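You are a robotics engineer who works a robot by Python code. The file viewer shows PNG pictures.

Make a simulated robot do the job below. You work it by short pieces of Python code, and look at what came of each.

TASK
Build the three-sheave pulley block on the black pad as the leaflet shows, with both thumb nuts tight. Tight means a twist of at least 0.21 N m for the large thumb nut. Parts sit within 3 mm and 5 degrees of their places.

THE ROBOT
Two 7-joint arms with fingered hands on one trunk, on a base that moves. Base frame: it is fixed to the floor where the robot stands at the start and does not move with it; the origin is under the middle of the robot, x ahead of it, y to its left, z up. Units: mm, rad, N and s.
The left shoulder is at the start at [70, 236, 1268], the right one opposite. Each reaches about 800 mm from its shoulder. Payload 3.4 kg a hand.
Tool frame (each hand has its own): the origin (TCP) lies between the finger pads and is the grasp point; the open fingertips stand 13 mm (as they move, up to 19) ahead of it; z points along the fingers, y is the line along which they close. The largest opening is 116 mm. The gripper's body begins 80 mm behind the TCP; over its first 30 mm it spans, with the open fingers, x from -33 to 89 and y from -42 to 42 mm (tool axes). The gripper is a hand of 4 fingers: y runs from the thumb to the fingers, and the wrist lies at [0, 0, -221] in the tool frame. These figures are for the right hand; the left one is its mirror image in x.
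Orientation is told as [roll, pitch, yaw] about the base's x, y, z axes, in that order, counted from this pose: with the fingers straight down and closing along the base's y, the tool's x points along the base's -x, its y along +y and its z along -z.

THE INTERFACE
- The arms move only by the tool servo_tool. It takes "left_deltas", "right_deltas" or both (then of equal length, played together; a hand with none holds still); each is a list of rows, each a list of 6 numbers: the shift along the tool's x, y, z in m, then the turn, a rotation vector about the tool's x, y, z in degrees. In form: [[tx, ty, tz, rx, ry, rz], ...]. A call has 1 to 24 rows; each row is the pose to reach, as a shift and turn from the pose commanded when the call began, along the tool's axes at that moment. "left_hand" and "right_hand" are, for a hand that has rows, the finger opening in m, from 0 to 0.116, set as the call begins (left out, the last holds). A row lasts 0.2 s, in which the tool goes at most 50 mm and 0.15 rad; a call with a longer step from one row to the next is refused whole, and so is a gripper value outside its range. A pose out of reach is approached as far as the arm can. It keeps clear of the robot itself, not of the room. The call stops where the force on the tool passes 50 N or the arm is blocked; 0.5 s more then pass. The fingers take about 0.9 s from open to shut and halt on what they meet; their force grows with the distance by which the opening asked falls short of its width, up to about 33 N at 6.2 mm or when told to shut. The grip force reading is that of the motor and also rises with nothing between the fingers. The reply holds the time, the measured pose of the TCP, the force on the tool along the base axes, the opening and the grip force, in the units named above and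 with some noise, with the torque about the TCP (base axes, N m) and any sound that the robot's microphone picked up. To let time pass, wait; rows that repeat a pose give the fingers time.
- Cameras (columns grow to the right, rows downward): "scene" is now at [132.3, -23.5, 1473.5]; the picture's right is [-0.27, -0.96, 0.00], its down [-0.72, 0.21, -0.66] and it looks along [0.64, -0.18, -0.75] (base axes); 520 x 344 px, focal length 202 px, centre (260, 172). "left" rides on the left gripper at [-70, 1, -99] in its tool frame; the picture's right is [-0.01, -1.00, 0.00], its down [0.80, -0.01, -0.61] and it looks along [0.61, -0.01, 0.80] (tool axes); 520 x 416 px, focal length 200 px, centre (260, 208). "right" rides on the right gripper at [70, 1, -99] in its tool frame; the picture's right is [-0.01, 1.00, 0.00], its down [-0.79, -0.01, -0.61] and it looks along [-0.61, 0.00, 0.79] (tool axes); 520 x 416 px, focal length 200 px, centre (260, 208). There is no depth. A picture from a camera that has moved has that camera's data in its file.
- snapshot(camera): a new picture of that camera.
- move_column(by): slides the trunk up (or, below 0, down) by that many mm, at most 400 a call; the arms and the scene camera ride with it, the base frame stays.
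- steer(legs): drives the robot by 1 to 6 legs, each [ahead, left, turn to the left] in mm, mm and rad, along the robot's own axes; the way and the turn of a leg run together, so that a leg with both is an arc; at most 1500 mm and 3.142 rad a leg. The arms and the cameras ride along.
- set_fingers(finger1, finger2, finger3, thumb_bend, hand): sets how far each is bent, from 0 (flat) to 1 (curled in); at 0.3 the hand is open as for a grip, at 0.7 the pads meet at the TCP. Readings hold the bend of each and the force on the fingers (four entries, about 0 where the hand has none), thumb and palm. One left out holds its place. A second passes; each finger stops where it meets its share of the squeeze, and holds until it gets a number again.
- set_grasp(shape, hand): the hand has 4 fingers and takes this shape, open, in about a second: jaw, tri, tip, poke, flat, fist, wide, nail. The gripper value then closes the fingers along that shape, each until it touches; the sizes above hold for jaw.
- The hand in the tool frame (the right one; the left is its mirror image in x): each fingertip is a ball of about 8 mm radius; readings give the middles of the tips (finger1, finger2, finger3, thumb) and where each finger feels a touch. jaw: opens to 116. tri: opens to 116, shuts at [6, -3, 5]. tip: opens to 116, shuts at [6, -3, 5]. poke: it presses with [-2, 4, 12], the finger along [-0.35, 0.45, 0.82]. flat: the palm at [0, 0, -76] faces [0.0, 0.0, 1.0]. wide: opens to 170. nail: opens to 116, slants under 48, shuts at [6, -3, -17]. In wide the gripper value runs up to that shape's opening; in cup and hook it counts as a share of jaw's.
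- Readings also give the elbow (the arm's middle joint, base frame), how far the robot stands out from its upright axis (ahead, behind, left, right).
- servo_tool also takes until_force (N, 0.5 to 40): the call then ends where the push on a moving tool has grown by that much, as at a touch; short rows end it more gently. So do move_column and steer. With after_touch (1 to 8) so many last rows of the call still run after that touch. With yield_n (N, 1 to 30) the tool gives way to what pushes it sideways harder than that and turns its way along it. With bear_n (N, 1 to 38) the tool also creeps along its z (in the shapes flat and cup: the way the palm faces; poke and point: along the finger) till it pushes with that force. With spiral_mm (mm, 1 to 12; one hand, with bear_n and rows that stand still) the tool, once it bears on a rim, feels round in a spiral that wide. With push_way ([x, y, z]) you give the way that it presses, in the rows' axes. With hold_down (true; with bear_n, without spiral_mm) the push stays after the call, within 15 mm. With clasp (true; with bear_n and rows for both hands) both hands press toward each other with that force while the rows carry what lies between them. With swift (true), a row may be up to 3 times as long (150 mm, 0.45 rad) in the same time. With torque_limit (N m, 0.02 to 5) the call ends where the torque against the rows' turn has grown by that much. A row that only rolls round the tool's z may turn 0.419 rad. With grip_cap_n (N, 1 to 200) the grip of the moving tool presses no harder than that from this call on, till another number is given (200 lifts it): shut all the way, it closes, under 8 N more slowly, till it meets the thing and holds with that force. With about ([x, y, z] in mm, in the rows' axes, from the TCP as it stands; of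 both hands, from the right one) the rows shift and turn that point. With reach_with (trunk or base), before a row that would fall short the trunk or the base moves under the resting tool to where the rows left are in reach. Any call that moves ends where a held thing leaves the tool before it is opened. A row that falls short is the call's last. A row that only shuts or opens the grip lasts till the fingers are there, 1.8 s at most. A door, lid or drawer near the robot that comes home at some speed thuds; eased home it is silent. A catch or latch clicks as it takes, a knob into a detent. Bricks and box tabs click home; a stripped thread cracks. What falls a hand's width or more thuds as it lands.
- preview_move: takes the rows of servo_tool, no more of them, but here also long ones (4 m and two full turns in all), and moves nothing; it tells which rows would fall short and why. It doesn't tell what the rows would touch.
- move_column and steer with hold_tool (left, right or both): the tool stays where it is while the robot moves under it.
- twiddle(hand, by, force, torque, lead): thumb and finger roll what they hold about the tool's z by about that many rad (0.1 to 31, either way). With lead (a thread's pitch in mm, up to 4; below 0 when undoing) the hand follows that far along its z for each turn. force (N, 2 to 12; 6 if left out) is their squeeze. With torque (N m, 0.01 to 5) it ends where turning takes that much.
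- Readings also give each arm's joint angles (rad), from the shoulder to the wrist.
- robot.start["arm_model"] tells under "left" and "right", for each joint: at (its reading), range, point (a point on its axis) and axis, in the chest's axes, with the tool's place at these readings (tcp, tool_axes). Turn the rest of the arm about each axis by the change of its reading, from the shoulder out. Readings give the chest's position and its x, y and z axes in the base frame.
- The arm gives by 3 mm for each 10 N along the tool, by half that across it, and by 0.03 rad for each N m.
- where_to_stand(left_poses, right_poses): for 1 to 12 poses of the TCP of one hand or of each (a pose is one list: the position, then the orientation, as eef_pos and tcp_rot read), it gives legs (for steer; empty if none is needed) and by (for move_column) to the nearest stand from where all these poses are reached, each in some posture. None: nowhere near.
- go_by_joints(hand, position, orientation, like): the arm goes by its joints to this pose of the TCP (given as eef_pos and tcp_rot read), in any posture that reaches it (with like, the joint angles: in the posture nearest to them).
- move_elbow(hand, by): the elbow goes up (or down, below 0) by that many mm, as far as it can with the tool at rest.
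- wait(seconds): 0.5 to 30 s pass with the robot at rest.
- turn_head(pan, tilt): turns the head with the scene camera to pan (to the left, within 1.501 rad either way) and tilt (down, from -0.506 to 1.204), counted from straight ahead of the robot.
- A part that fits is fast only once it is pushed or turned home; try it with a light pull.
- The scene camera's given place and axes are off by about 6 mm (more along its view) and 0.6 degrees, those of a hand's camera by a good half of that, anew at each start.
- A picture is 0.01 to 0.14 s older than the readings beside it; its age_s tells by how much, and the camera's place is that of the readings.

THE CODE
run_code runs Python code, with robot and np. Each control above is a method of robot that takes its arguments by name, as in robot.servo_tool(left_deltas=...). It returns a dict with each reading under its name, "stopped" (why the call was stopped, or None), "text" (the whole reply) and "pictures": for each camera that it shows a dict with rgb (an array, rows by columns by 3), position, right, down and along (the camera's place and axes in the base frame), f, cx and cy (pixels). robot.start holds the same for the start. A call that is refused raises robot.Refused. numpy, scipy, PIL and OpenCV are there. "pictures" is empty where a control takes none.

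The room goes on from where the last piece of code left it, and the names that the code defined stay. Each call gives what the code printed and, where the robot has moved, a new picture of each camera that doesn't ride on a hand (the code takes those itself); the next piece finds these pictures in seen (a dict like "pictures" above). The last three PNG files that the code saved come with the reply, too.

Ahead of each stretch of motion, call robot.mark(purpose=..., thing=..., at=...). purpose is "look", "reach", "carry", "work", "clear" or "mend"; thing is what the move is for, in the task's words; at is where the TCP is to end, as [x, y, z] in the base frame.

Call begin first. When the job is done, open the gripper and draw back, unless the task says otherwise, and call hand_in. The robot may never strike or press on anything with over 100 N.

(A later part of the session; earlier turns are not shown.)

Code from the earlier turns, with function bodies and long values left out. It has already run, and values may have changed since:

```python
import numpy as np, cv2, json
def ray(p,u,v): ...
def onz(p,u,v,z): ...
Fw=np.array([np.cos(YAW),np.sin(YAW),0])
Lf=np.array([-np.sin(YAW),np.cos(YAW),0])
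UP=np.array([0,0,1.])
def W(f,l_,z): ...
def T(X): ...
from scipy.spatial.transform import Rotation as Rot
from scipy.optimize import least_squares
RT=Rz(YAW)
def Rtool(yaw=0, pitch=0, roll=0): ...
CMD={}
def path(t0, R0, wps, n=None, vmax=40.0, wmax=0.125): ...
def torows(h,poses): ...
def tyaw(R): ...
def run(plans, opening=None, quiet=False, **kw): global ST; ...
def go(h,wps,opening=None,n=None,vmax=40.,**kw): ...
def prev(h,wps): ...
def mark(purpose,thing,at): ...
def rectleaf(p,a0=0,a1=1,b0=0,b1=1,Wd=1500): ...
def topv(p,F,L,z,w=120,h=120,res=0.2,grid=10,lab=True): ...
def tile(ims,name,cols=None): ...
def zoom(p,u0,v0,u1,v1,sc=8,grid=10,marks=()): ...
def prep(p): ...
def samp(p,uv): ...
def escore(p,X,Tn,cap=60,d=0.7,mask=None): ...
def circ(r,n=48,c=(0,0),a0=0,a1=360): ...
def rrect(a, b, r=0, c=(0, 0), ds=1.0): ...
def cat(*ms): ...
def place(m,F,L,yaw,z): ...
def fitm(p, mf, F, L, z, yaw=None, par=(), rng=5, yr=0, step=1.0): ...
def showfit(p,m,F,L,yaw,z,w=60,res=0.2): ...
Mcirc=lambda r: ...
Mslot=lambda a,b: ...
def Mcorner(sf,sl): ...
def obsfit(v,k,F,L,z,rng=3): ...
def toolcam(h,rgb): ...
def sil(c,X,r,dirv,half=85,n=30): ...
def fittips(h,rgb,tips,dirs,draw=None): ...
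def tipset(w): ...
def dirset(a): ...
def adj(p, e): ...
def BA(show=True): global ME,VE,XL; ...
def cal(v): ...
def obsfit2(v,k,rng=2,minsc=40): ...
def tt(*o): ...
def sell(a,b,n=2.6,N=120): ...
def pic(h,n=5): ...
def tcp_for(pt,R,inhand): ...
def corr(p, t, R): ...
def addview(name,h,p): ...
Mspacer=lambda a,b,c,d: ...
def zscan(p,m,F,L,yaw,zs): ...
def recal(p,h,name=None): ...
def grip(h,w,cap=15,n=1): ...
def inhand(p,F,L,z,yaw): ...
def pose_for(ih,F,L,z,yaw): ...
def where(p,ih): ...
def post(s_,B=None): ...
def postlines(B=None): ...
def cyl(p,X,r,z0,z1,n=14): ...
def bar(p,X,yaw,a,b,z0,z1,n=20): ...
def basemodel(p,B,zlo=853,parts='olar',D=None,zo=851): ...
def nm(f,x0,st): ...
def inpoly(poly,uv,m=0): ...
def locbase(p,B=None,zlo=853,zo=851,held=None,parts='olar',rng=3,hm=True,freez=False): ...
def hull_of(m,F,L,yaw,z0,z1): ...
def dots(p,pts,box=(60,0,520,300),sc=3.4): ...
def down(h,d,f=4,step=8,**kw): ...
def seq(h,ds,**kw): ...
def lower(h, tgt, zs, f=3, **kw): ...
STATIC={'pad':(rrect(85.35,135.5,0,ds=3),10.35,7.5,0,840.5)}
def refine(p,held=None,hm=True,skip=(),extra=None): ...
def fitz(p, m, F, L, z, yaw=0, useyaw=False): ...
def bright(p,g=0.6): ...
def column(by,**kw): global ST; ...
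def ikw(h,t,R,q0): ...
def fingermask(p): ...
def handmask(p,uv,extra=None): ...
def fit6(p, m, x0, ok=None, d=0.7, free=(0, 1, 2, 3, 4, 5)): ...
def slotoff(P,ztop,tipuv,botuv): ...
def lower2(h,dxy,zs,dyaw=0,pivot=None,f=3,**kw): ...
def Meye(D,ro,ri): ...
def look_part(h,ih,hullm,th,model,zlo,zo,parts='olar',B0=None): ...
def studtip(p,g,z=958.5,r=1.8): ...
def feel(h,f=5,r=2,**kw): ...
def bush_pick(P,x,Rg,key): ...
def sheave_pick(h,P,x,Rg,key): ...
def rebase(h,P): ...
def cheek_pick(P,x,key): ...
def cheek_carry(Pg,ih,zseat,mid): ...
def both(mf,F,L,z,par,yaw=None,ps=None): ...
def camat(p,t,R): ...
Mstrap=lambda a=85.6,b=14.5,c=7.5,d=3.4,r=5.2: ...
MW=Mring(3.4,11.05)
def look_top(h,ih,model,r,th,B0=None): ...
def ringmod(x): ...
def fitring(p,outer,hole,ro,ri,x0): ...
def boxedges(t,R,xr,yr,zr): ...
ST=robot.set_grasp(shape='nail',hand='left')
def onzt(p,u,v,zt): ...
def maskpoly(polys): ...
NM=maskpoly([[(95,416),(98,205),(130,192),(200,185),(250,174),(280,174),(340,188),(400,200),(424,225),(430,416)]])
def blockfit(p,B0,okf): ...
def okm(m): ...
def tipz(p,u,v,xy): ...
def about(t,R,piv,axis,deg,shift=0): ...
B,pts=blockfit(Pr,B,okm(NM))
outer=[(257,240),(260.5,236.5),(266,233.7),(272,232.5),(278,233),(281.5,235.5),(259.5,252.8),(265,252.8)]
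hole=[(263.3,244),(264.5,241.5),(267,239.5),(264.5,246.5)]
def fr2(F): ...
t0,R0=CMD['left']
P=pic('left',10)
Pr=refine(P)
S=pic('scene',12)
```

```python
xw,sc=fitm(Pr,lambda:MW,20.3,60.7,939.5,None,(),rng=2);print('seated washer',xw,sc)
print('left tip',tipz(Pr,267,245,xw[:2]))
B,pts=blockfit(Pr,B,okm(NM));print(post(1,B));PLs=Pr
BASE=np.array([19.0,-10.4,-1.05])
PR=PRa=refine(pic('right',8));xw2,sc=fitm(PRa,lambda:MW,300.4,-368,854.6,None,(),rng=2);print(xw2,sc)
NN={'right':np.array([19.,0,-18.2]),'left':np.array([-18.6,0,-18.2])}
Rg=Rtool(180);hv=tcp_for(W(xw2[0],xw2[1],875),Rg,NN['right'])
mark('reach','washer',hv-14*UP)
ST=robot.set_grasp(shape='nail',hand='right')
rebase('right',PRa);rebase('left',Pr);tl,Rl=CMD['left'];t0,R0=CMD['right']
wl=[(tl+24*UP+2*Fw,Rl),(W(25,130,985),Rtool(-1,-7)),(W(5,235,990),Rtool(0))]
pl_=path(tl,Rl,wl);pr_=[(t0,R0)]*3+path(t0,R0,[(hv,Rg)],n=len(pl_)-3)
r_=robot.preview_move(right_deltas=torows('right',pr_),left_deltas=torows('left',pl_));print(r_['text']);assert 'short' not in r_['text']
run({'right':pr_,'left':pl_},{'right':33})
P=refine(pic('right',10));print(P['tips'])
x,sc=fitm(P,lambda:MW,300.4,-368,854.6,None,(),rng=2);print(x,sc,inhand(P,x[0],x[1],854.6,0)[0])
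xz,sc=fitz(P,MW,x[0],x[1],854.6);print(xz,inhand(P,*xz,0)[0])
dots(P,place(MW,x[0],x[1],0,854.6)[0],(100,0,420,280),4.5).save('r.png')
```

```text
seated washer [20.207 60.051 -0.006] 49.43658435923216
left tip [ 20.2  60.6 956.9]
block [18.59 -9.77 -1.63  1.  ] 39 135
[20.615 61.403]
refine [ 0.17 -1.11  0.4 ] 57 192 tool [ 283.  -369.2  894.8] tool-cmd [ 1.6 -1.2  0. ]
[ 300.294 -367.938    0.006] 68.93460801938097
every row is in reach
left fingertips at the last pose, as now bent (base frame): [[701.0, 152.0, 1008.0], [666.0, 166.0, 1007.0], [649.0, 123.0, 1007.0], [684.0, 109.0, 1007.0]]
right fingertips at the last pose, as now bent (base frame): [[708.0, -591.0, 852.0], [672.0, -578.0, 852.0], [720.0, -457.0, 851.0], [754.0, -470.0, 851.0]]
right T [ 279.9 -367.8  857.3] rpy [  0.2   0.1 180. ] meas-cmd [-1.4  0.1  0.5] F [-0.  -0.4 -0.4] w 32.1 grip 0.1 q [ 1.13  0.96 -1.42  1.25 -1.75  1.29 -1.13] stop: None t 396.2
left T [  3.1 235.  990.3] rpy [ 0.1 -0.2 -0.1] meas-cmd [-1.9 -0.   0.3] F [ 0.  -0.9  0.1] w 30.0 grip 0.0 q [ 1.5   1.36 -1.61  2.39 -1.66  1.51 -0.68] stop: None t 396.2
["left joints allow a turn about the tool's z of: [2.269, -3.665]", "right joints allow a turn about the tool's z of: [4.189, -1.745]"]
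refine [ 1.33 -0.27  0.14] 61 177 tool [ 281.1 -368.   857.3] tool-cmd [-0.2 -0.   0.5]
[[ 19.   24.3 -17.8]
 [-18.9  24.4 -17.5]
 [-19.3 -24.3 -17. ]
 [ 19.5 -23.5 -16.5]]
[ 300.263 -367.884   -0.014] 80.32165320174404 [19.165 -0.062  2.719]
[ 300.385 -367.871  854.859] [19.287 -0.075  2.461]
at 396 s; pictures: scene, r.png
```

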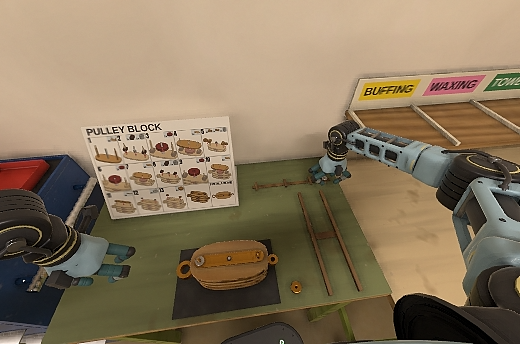

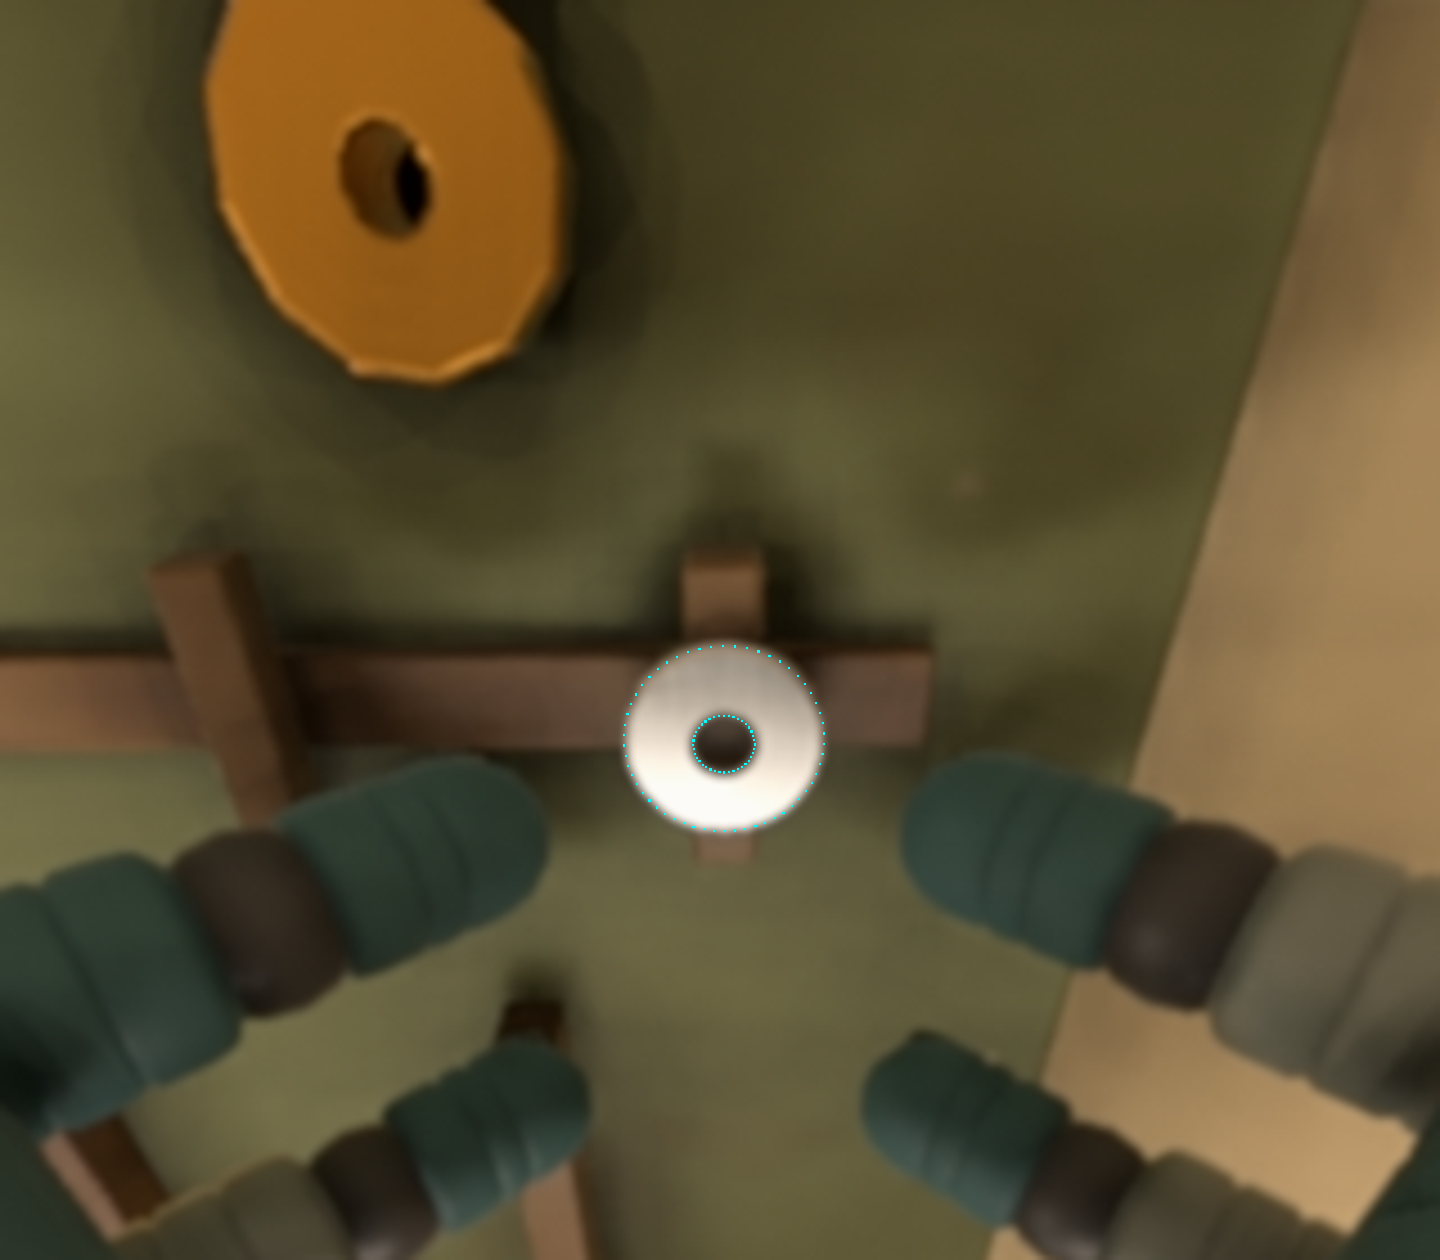

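```python
rebase('right',P)
seq('right',[(0,0,-4),(0,0,-8.5),(0,0,-12),(0,0,-13.4),(0,0,-13.8)],until_force=3)
P=refine(pic('right',10));print(P['tips'])
x,sc=fitm(P,lambda:MW,300.4,-368,854.6,None,(),rng=2);print(x,sc,inhand(P,x[0],x[1],854.6,0)[0])
xz,sc=fitz(P,MW,x[0],x[1],854.6);print(xz,inhand(P,*xz,0)[0])
dots(P,place(MW,x[0],x[1],0,854.6)[0],(180,130,340,260),8).save('r.png')
```

```text
right T [ 280.1 -368.4  842.5] rpy [  0.2   0.1 180. ] meas-cmd [-1.  -0.4 -1. ] F [-0.9 -0.1 -0.5] w 32.1 grip 0.1 q [ 1.11  0.94 -1.43  1.22 -1.75  1.26 -1.14] stop: None t 397.4
["right joints allow a turn about the tool's z of: [4.189, -1.745]"]
refine [ 1.19 -0.74  0.91] 60 173 tool [ 281.  -369.1  843.4] tool-cmd [-0.1 -1.2 -0.1]
[[ 19.   24.3 -17.8]
 [-18.9  24.4 -17.5]
 [-19.3 -24.3 -17. ]
 [ 19.5 -23.5 -16.5]]
[ 300.326 -367.891    0.003] 79.9178574773006 [ 19.338  -1.176 -11.172]
[ 300.441 -367.898  854.79 ] [ 19.453  -1.168 -11.362]
at 397 s; pictures: scene, r.png
```

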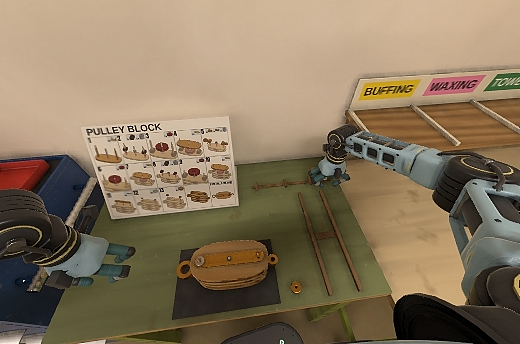

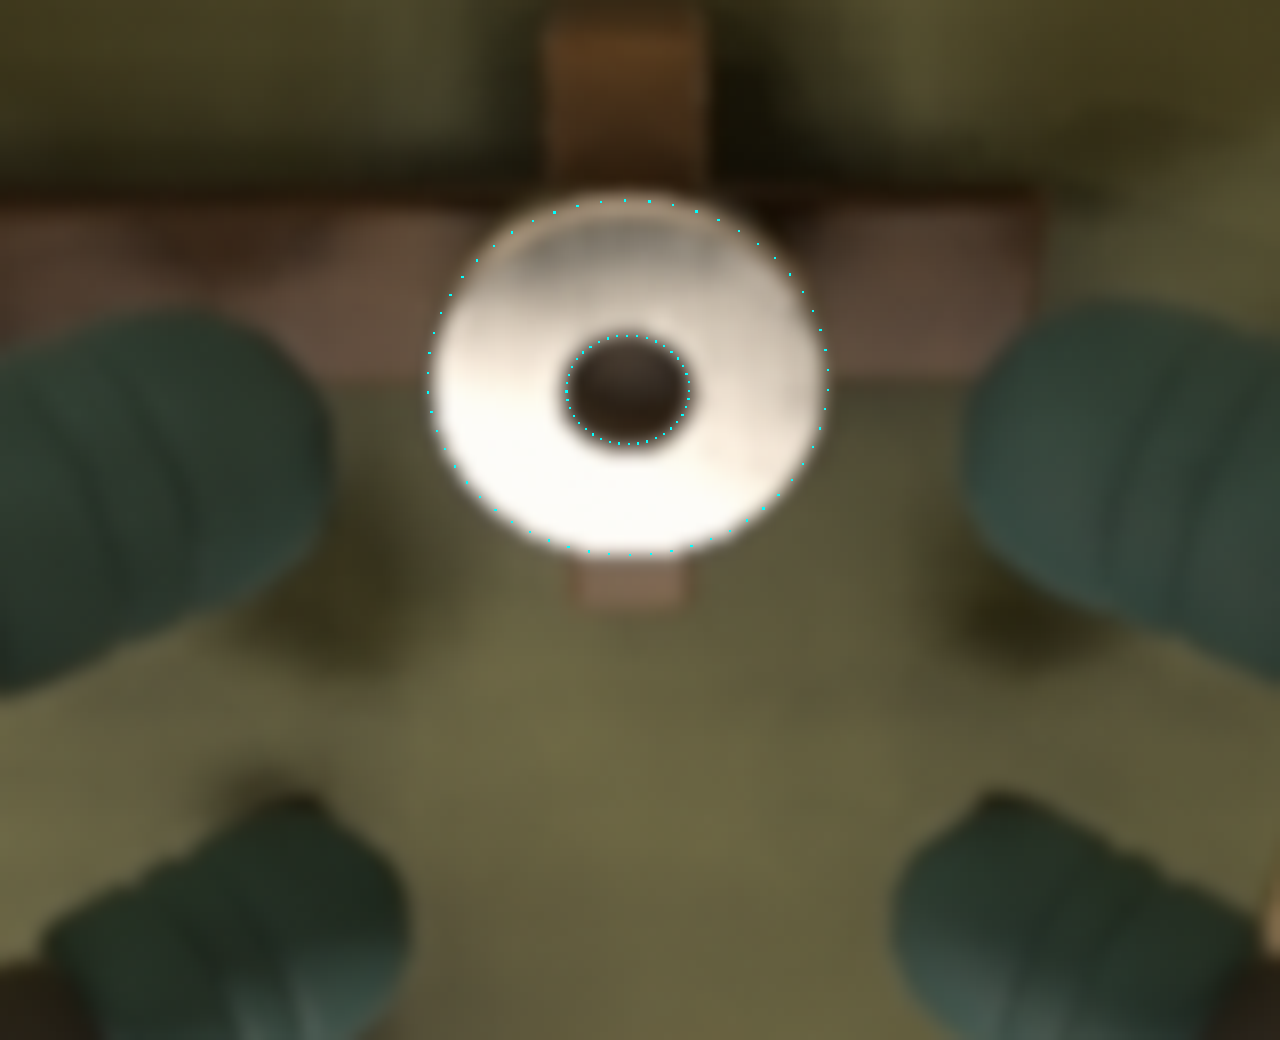

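```python
t0,R0=CMD['right']
run({'right':[(t0+RT@np.array([0.1,1.0,0]),R0)]},{'right':0},grip_cap_n=5)
print(ST['right_fingertips'],ST['right_finger forces'],ST.get('right_touch'))
STATIC.pop('w2',None)
Pg=pic('right',10)
zoom(bright(Pg),210,135,315,230,12,5).save('r.png')
```

```text
right T [ 280. -366.  843.] rpy [  0.2   0.1 180. ] meas-cmd [-1.2  1.  -0.5] F [-1.4 -0.1  1.6] w 13.7 grip 0.0 q [ 1.11  0.94 -1.42  1.22 -1.75  1.26 -1.14] stop: None t 398.3
["right joints allow a turn about the tool's z of: [4.189, -1.745]"]
[[18.8, 16.1, -16.3], [-19.3, 14.9, -16.4], [-19.2, -14.2, -16.9], [19.4, -15.4, -17.6]] [1.9, 0.0, 0.0, 0.1, 2.3, 0.0] [[19.4, 11.6, -12.5], None, None, [19.9, -11.7, -11.7]]
at 398 s; pictures: scene, r.png
```

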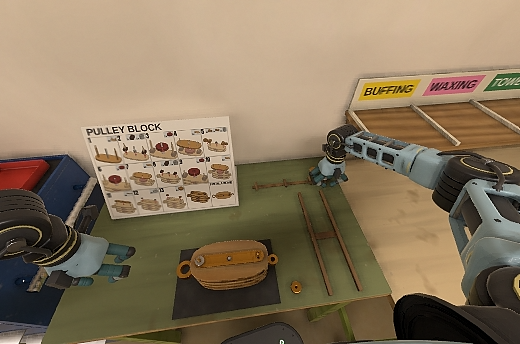

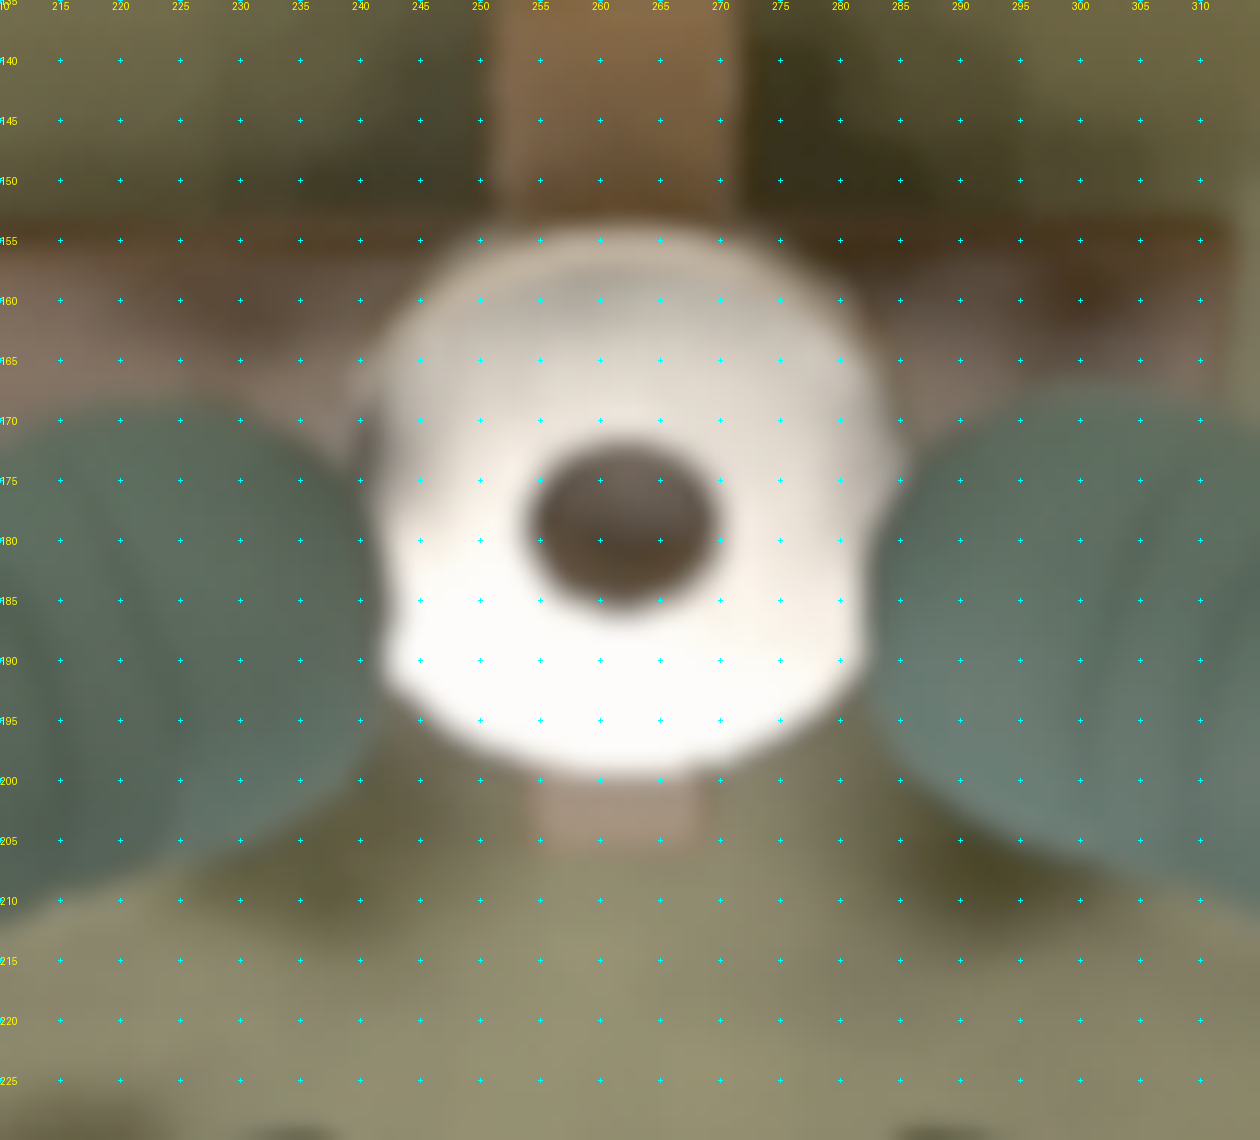

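```python
run({'right':[CMD['right']]*3},{'right':0},grip_cap_n=5)
print(ST['right_fingertips'],ST['right_finger forces'],ST.get('right_touch'))
Pg=pic('right',10)
zoom(bright(Pg),210,135,315,230,12,5).save('r.png')
```

```text
right T [ 279.9 -365.7  843. ] rpy [  0.2   0.2 180. ] meas-cmd [-1.3  1.3 -0.5] F [-0.1 -0.9  2.5] w 9.7 grip 4.4 q [ 1.11  0.94 -1.42  1.22 -1.75  1.26 -1.14] stop: None t 399.6
["right joints allow a turn about the tool's z of: [4.189, -1.745]"]
[[18.6, 14.5, -19.1], [-19.1, 7.0, -18.0], [-19.3, -7.2, -18.3], [19.7, -14.9, -17.8]] [2.0, 0.0, 0.0, 0.0, 1.5, 0.0] [[20.2, 10.4, -11.9], None, None, [19.5, -10.6, -12.7]]
at 400 s; pictures: scene, r.png
```

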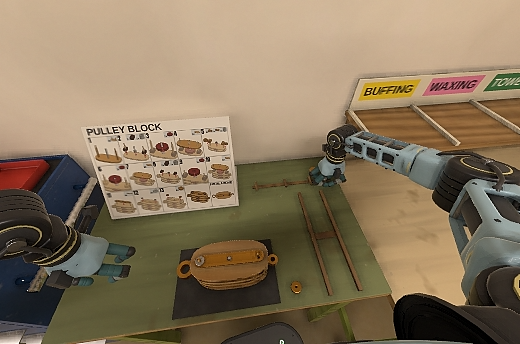

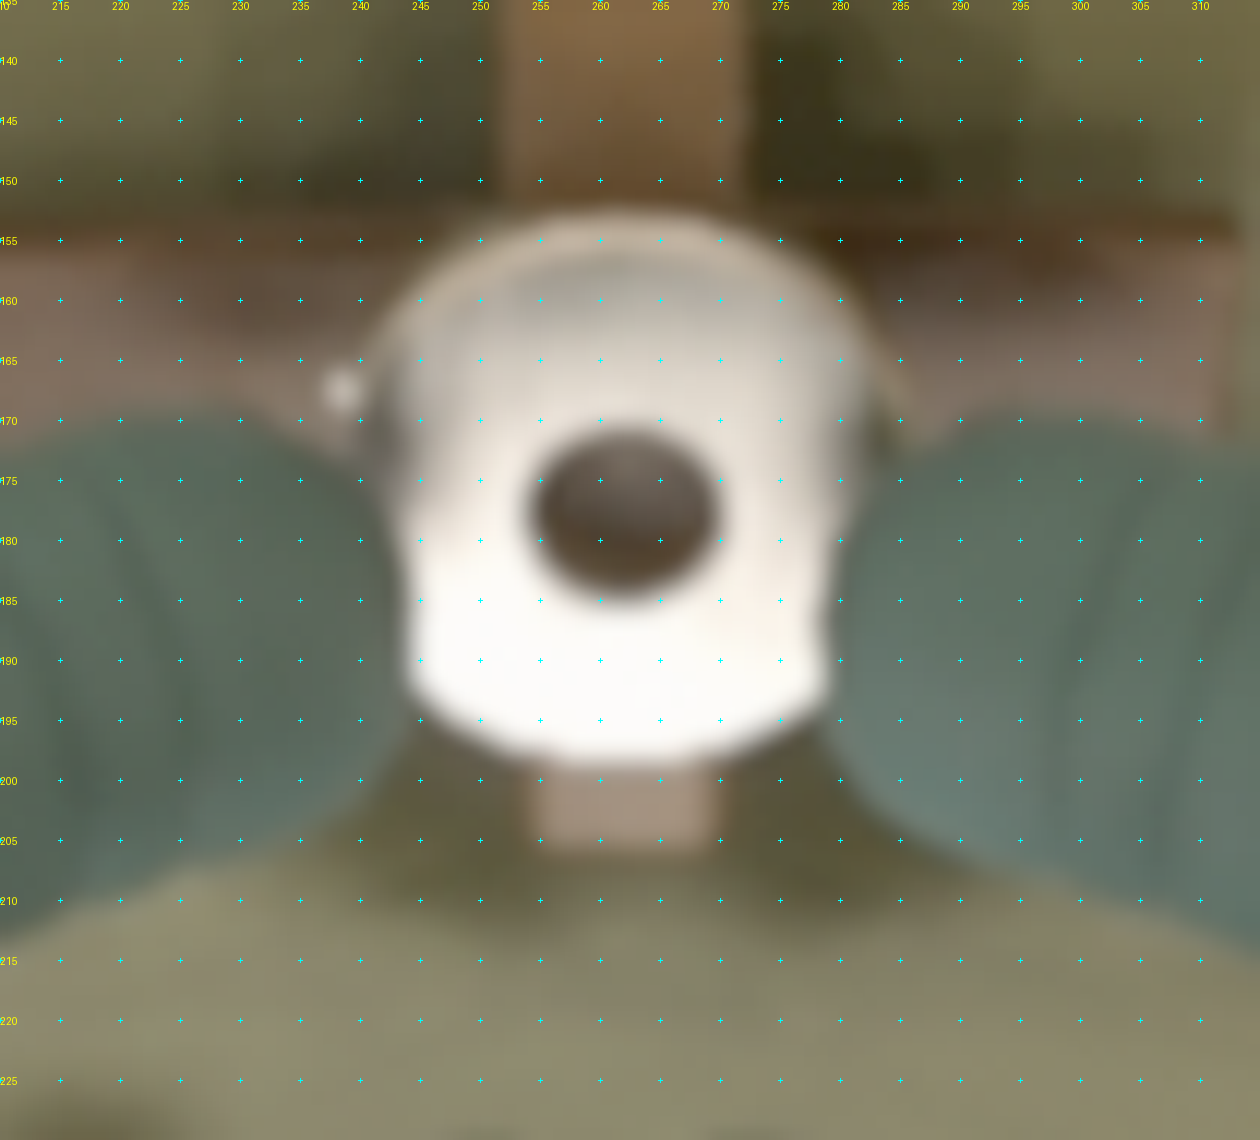

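```python
t0,R0=CMD['right']
run({'right':[(t0+0.8*UP,R0)]*4},{'right':0},grip_cap_n=6)
print(ST['right_fingertips'],ST['right_finger forces'],ST.get('right_touch'))
Pg=pic('right',10)
zoom(bright(Pg),210,135,315,230,12,5).save('r.png')
```

```text
right T [ 279.9 -365.8  843.3] rpy [  0.2   0.2 180. ] meas-cmd [-1.3  1.2 -1. ] F [-0.5 -1.4  2.8] w 8.5 grip 6.2 q [ 1.11  0.94 -1.42  1.22 -1.75  1.26 -1.14] stop: None t 400.5
["right joints allow a turn about the tool's z of: [4.189, -1.745]"]
[[18.8, 14.2, -18.9], [-19.6, 5.7, -18.2], [-19.2, -6.2, -17.5], [19.4, -14.2, -19.1]] [4.8, 0.1, 0.0, 0.0, 4.1, 0.0] [[19.6, 10.8, -11.5], None, None, [19.8, -11.3, -11.7]]
at 401 s; pictures: scene, r.png
```

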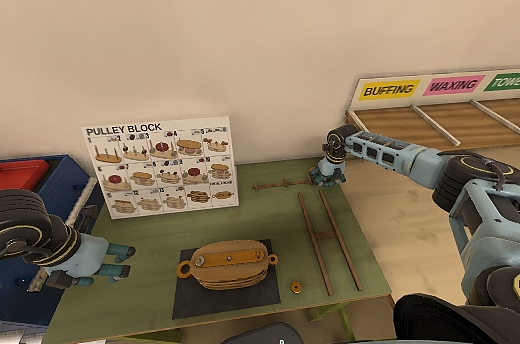

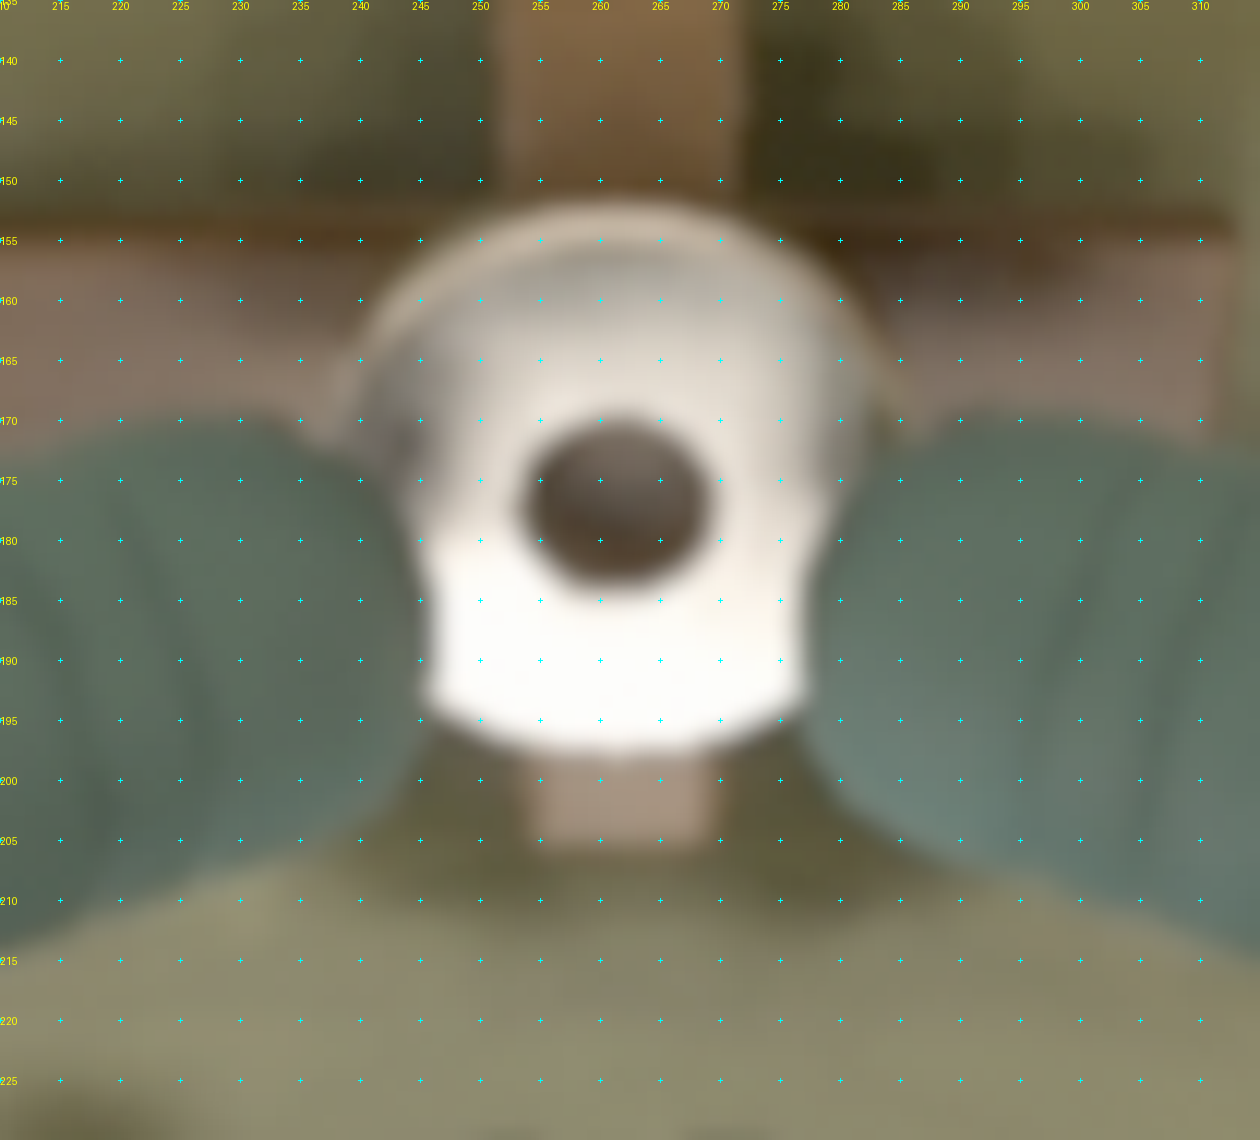

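```python
mark('carry','washer',W(-1,-81.6,935))
seq('right',[(0,0,3),(0,0,8)],grip_cap_n=5)
print(ST['right_fingertips'],ST['right_finger forces'],ST.get('right_touch'))
Pg=pic('right',10)
zoom(bright(Pg),210,135,315,230,12,5).save('r.png')
```

```text
right T [ 280.2 -366.3  851.7] rpy [  0.2   0.1 180. ] meas-cmd [-1.   0.7 -0.6] F [-1.3  0.3  0.7] w 7.9 grip 3.0 q [ 1.12  0.95 -1.42  1.24 -1.75  1.28 -1.13] stop: None t 401.6
["right joints allow a turn about the tool's z of: [4.189, -1.745]"]
[[18.7, 14.3, -18.8], [-19.6, 5.7, -18.2], [-19.1, -7.7, -17.9], [18.8, -13.8, -19.0]] [1.3, 0.0, 0.1, 0.0, 1.3, 0.1] [[19.7, 11.0, -10.4], None, None, [19.6, -10.4, -9.0]]
at 402 s; pictures: scene, r.png
```

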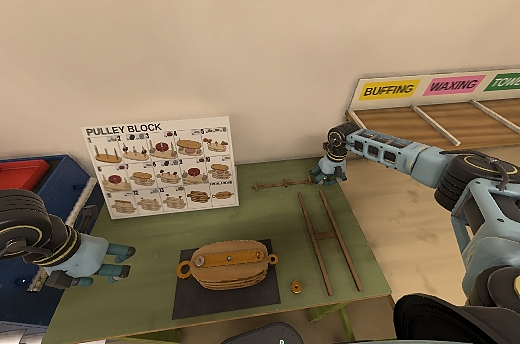

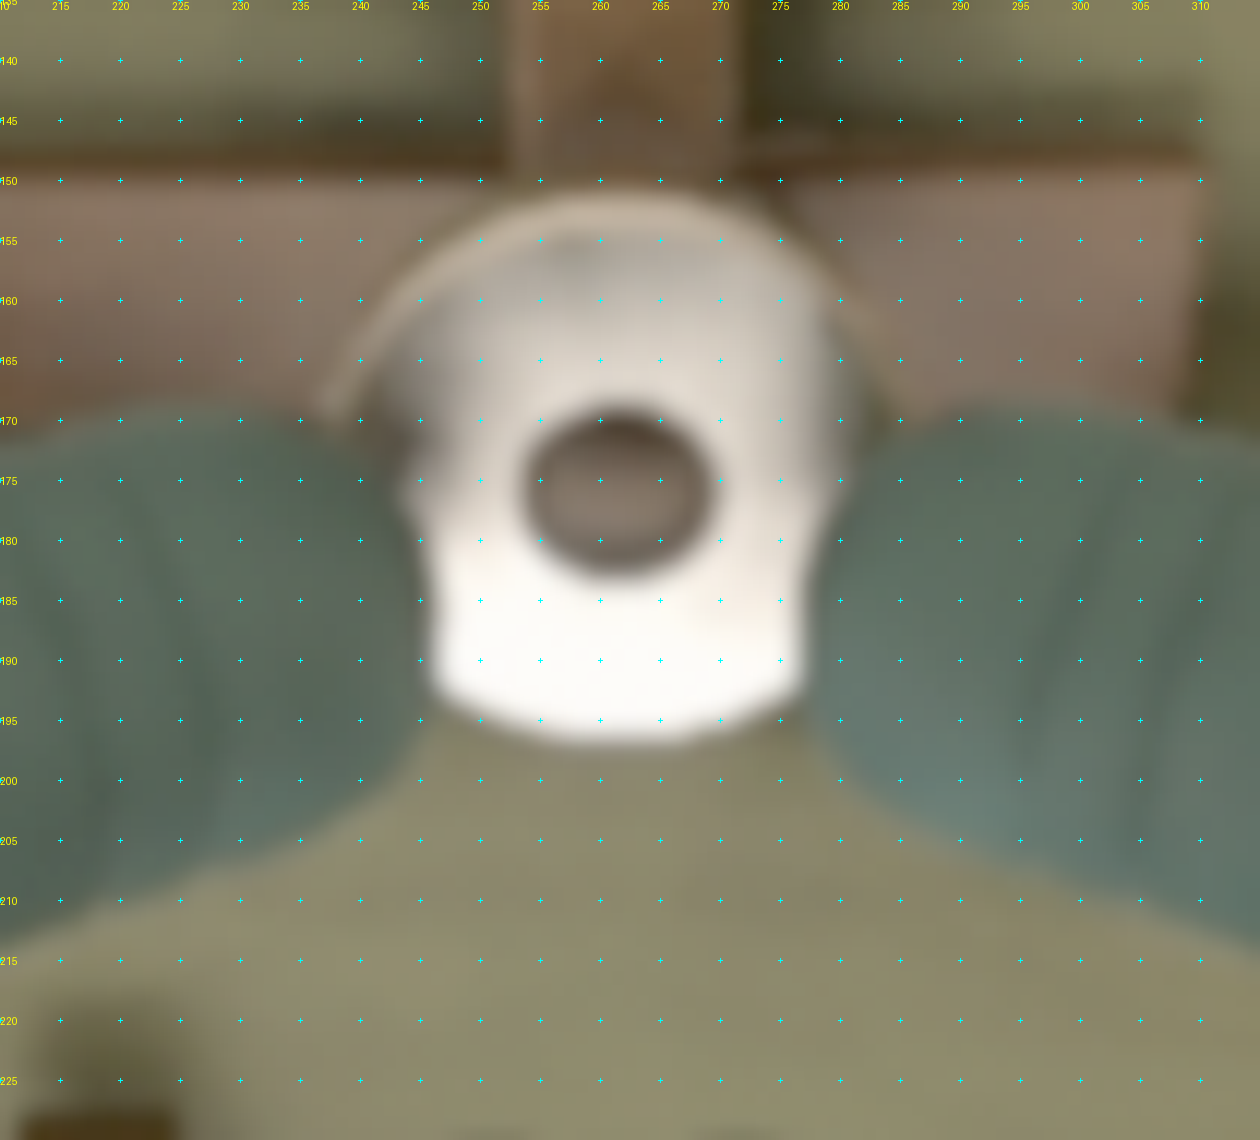

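```python
for zt in(-11.5,-10.8,-10): print(onzt(Pg,261.6,176,zt).round(2),np.linalg.norm(onzt(Pg,261.6,154.3,zt)-onzt(Pg,261.6,196.8,zt)).round(2))
print('before',np.linalg.norm(onzt(P,258.6,157.2,-11.2)-onzt(P,258.6,199.8,-11.2)).round(2))
ihw=onzt(Pg,261.6,176,-10.9)
Pgr=refine(Pg);rebase('right',Pgr);t0,R0=CMD['right'];ih=(ihw,R0.T@RT)
pr=post(-1);tq,Rq=pose_for(ih,*pr,966,0);print(T(tq))
wps=[(t0+20*UP-2*Fw,R0),(W(230,-325,925),Rq),(W(90,-170,968),Rq),(tq+8*UP+10*Fw-10*Lf,Rq),(tq+3*UP+.5*Fw,Rq),(tq,Rq)]
assert 'every row' in prev('right',wps)['text']
go('right',wps)
print(ST['right_fingertips'],ST['right_finger forces'],ST.get('right_touch'))
P=pic('right',10)
zoom(bright(P),220,115,305,210,12,5).save('r.png');zoom(P,0,0,460,300,3.4,0).save('r2.png')
```

```text
[ 20.93   0.2  -11.5 ] 20.85
[ 20.55   0.21 -10.8 ] 21.03
[ 20.12   0.21 -10.  ] 21.25
before 21.41
refine [-0.12 -1.49 -0.48] 40 81 tool [ 280.6 -367.   851.9] tool-cmd [-0.6 -0.  -0.4]
[ -2.897 -81.349 955.07 ]
every row is in reach
right fingertips at the last pose, as now bent (base frame): [[567.0, -174.0, 972.0], [534.0, -153.0, 972.0], [539.0, -140.0, 972.0], [577.0, -148.0, 972.0]]
right T [ -3.  -81.4 954.2] rpy [  0.2   0.1 180. ] meas-cmd [-0.1 -0.  -0.9] F [ 0.3 -0.1  0.2] w 6.2 grip 3.0 q [ 1.18  0.6  -1.49  2.33 -1.9   1.69  0.28] stop: None t 405.4
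["right joints allow a turn about the tool's z of: [2.793, -3.316]"]
[[19.2, 13.3, -18.2], [-19.1, 6.4, -15.9], [-19.5, -5.6, -16.7], [19.8, -11.6, -17.2]] [1.8, 0.0, 0.0, 0.0, 1.7, 0.0] [[20.1, 11.1, -9.7], None, None, [19.8, -10.9, -9.0]]
at 405 s; pictures: scene, r.png, r2.png
```

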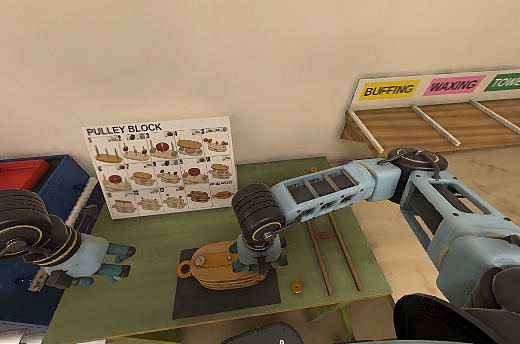

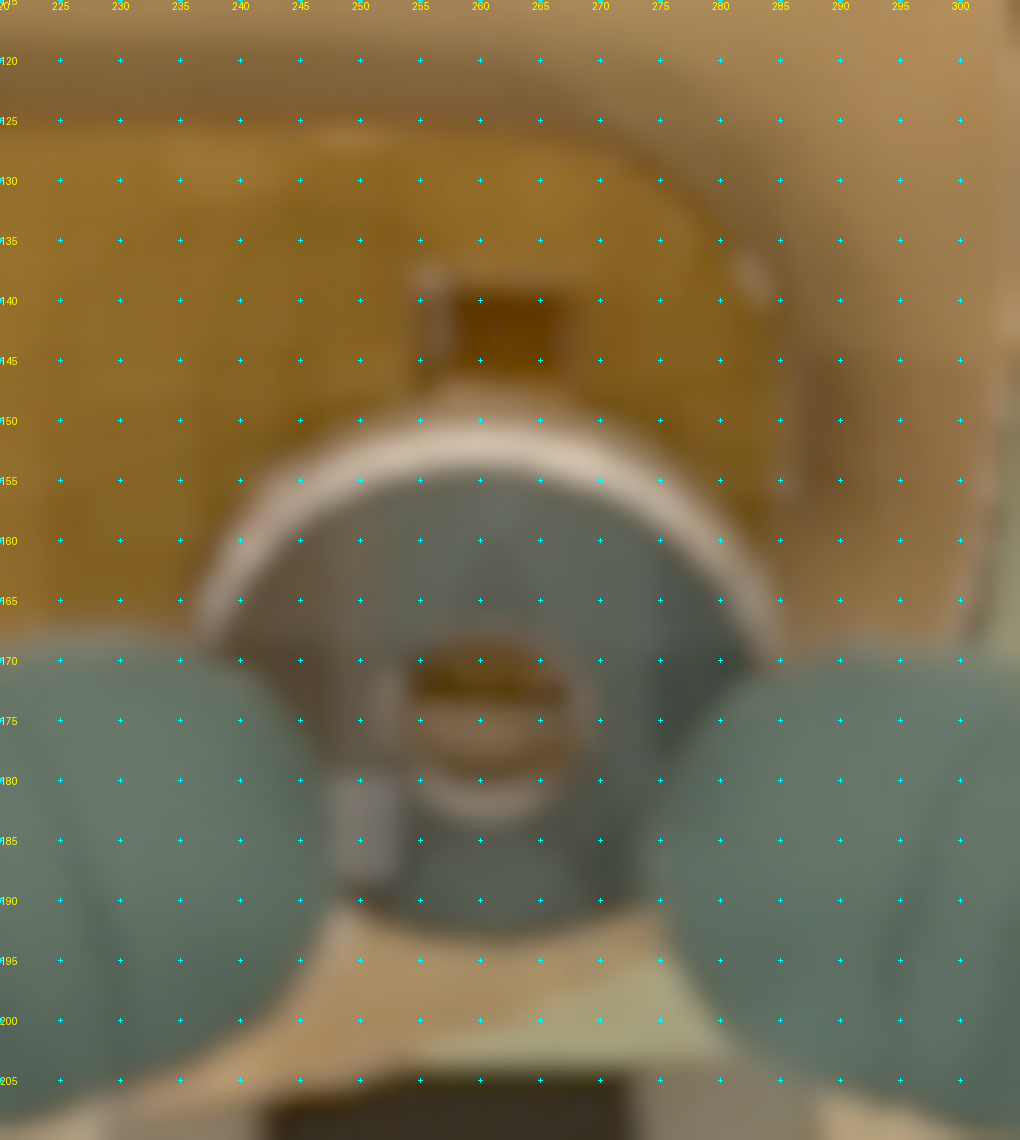

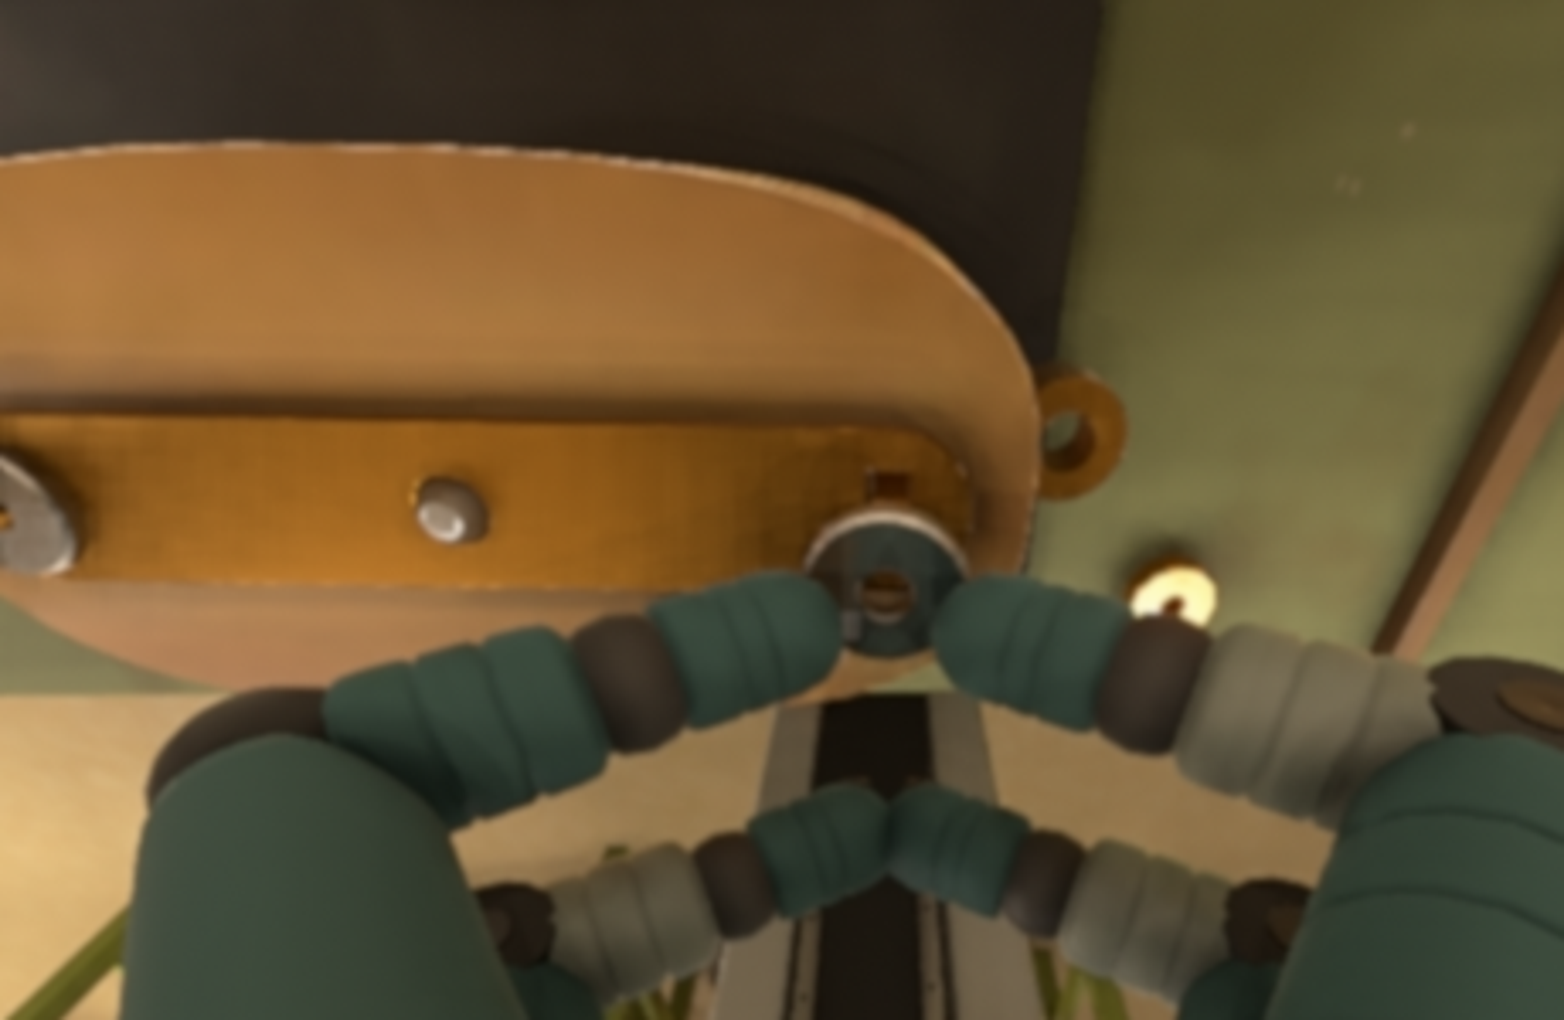

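```python
Pr=refine(P)
NMR=maskpoly([[(35,416),(38,215),(90,196),(190,170),(232,162),(240,145),(282,145),(290,164),(420,186),(520,195),(520,416)]])
B,pts=blockfit(Pr,BASE,okm(NMR));print('post',post(-1,B))
for z in (934.5,935.5,936.5):
    print(z,'edge',T(onz(Pr,245,125.7,z)).round(1),'slot end',T(onz(Pr,261.3,139,z)).round(1),'near edge',T(onz(Pr,170,173,z)).round(1),'far edge',T(onz(Pr,170,124,z)).round(1))
outer=[(239,167),(243,160.5),(250,156),(260.5,154.1),(270,156),(277,160.5),(282,166.5),(250,191.3),(261,193.4),(271,191.7)]
def fr3(p,zt):
    def f(y):
        c=p['t']+p['R']@np.array([y[0],y[1],zt]);n=RT@Rot.from_euler('xyz',[y[2],y[3],0],degrees=True).as_matrix()[:,2];o=[]
        for u,v in outer:
            a,d=ray(p,u,v);X=a+d*((c-a)@n)/(d@n);o.append(np.linalg.norm(X-c)-y[4])
        return o
    r=least_squares(f,[20,0,0,-5,10.7]);return r.x.round(2),np.abs(r.fun).max().round(2),T(p['t']+p['R']@np.array([*r.x[:2],zt])).round(2)
for zt in(-11,-10): print(fr3(Pr,zt))
dots(Pr,np.r_[pts,place(circ(2.7,12),*post(-1,B),0,956.8+B[3])[0]],(0,0,360,220),4.4).save('r2.png')
```

```text
refine [ 0.28 -0.76  0.9 ] 21 91 tool [ -3.1 -80.7 957.1] tool-cmd [-0.2  0.7  2. ]
block [ 17.61 -11.3   -1.36   1.61] 35 199
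post [ 15.927 -82.483]
934.5 edge [ 29.8 -72.2 934.5] slot end [ 22.7 -81.  934.5] near edge [  2.1 -24.2 934.5] far edge [ 31.  -32.3 934.5]
935.5 edge [ 30.1 -72.3 935.5] slot end [ 23.  -81.  935.5] near edge [  2.6 -24.7 935.5] far edge [ 31.3 -32.8 935.5]
936.5 edge [ 30.4 -72.4 936.5] slot end [ 23.3 -80.9 936.5] near edge [  3.2 -25.2 936.5] far edge [ 31.6 -33.2 936.5]
(array([21.  , -0.26, -2.39, -4.68, 10.09]), np.float64(0.1), array([ 17.95, -80.35, 968.11]))
(array([20.47, -0.26, -2.39, -4.68, 10.22]), np.float64(0.1), array([ 17.41, -80.36, 967.11]))
at 405 s; pictures: r2.png
```

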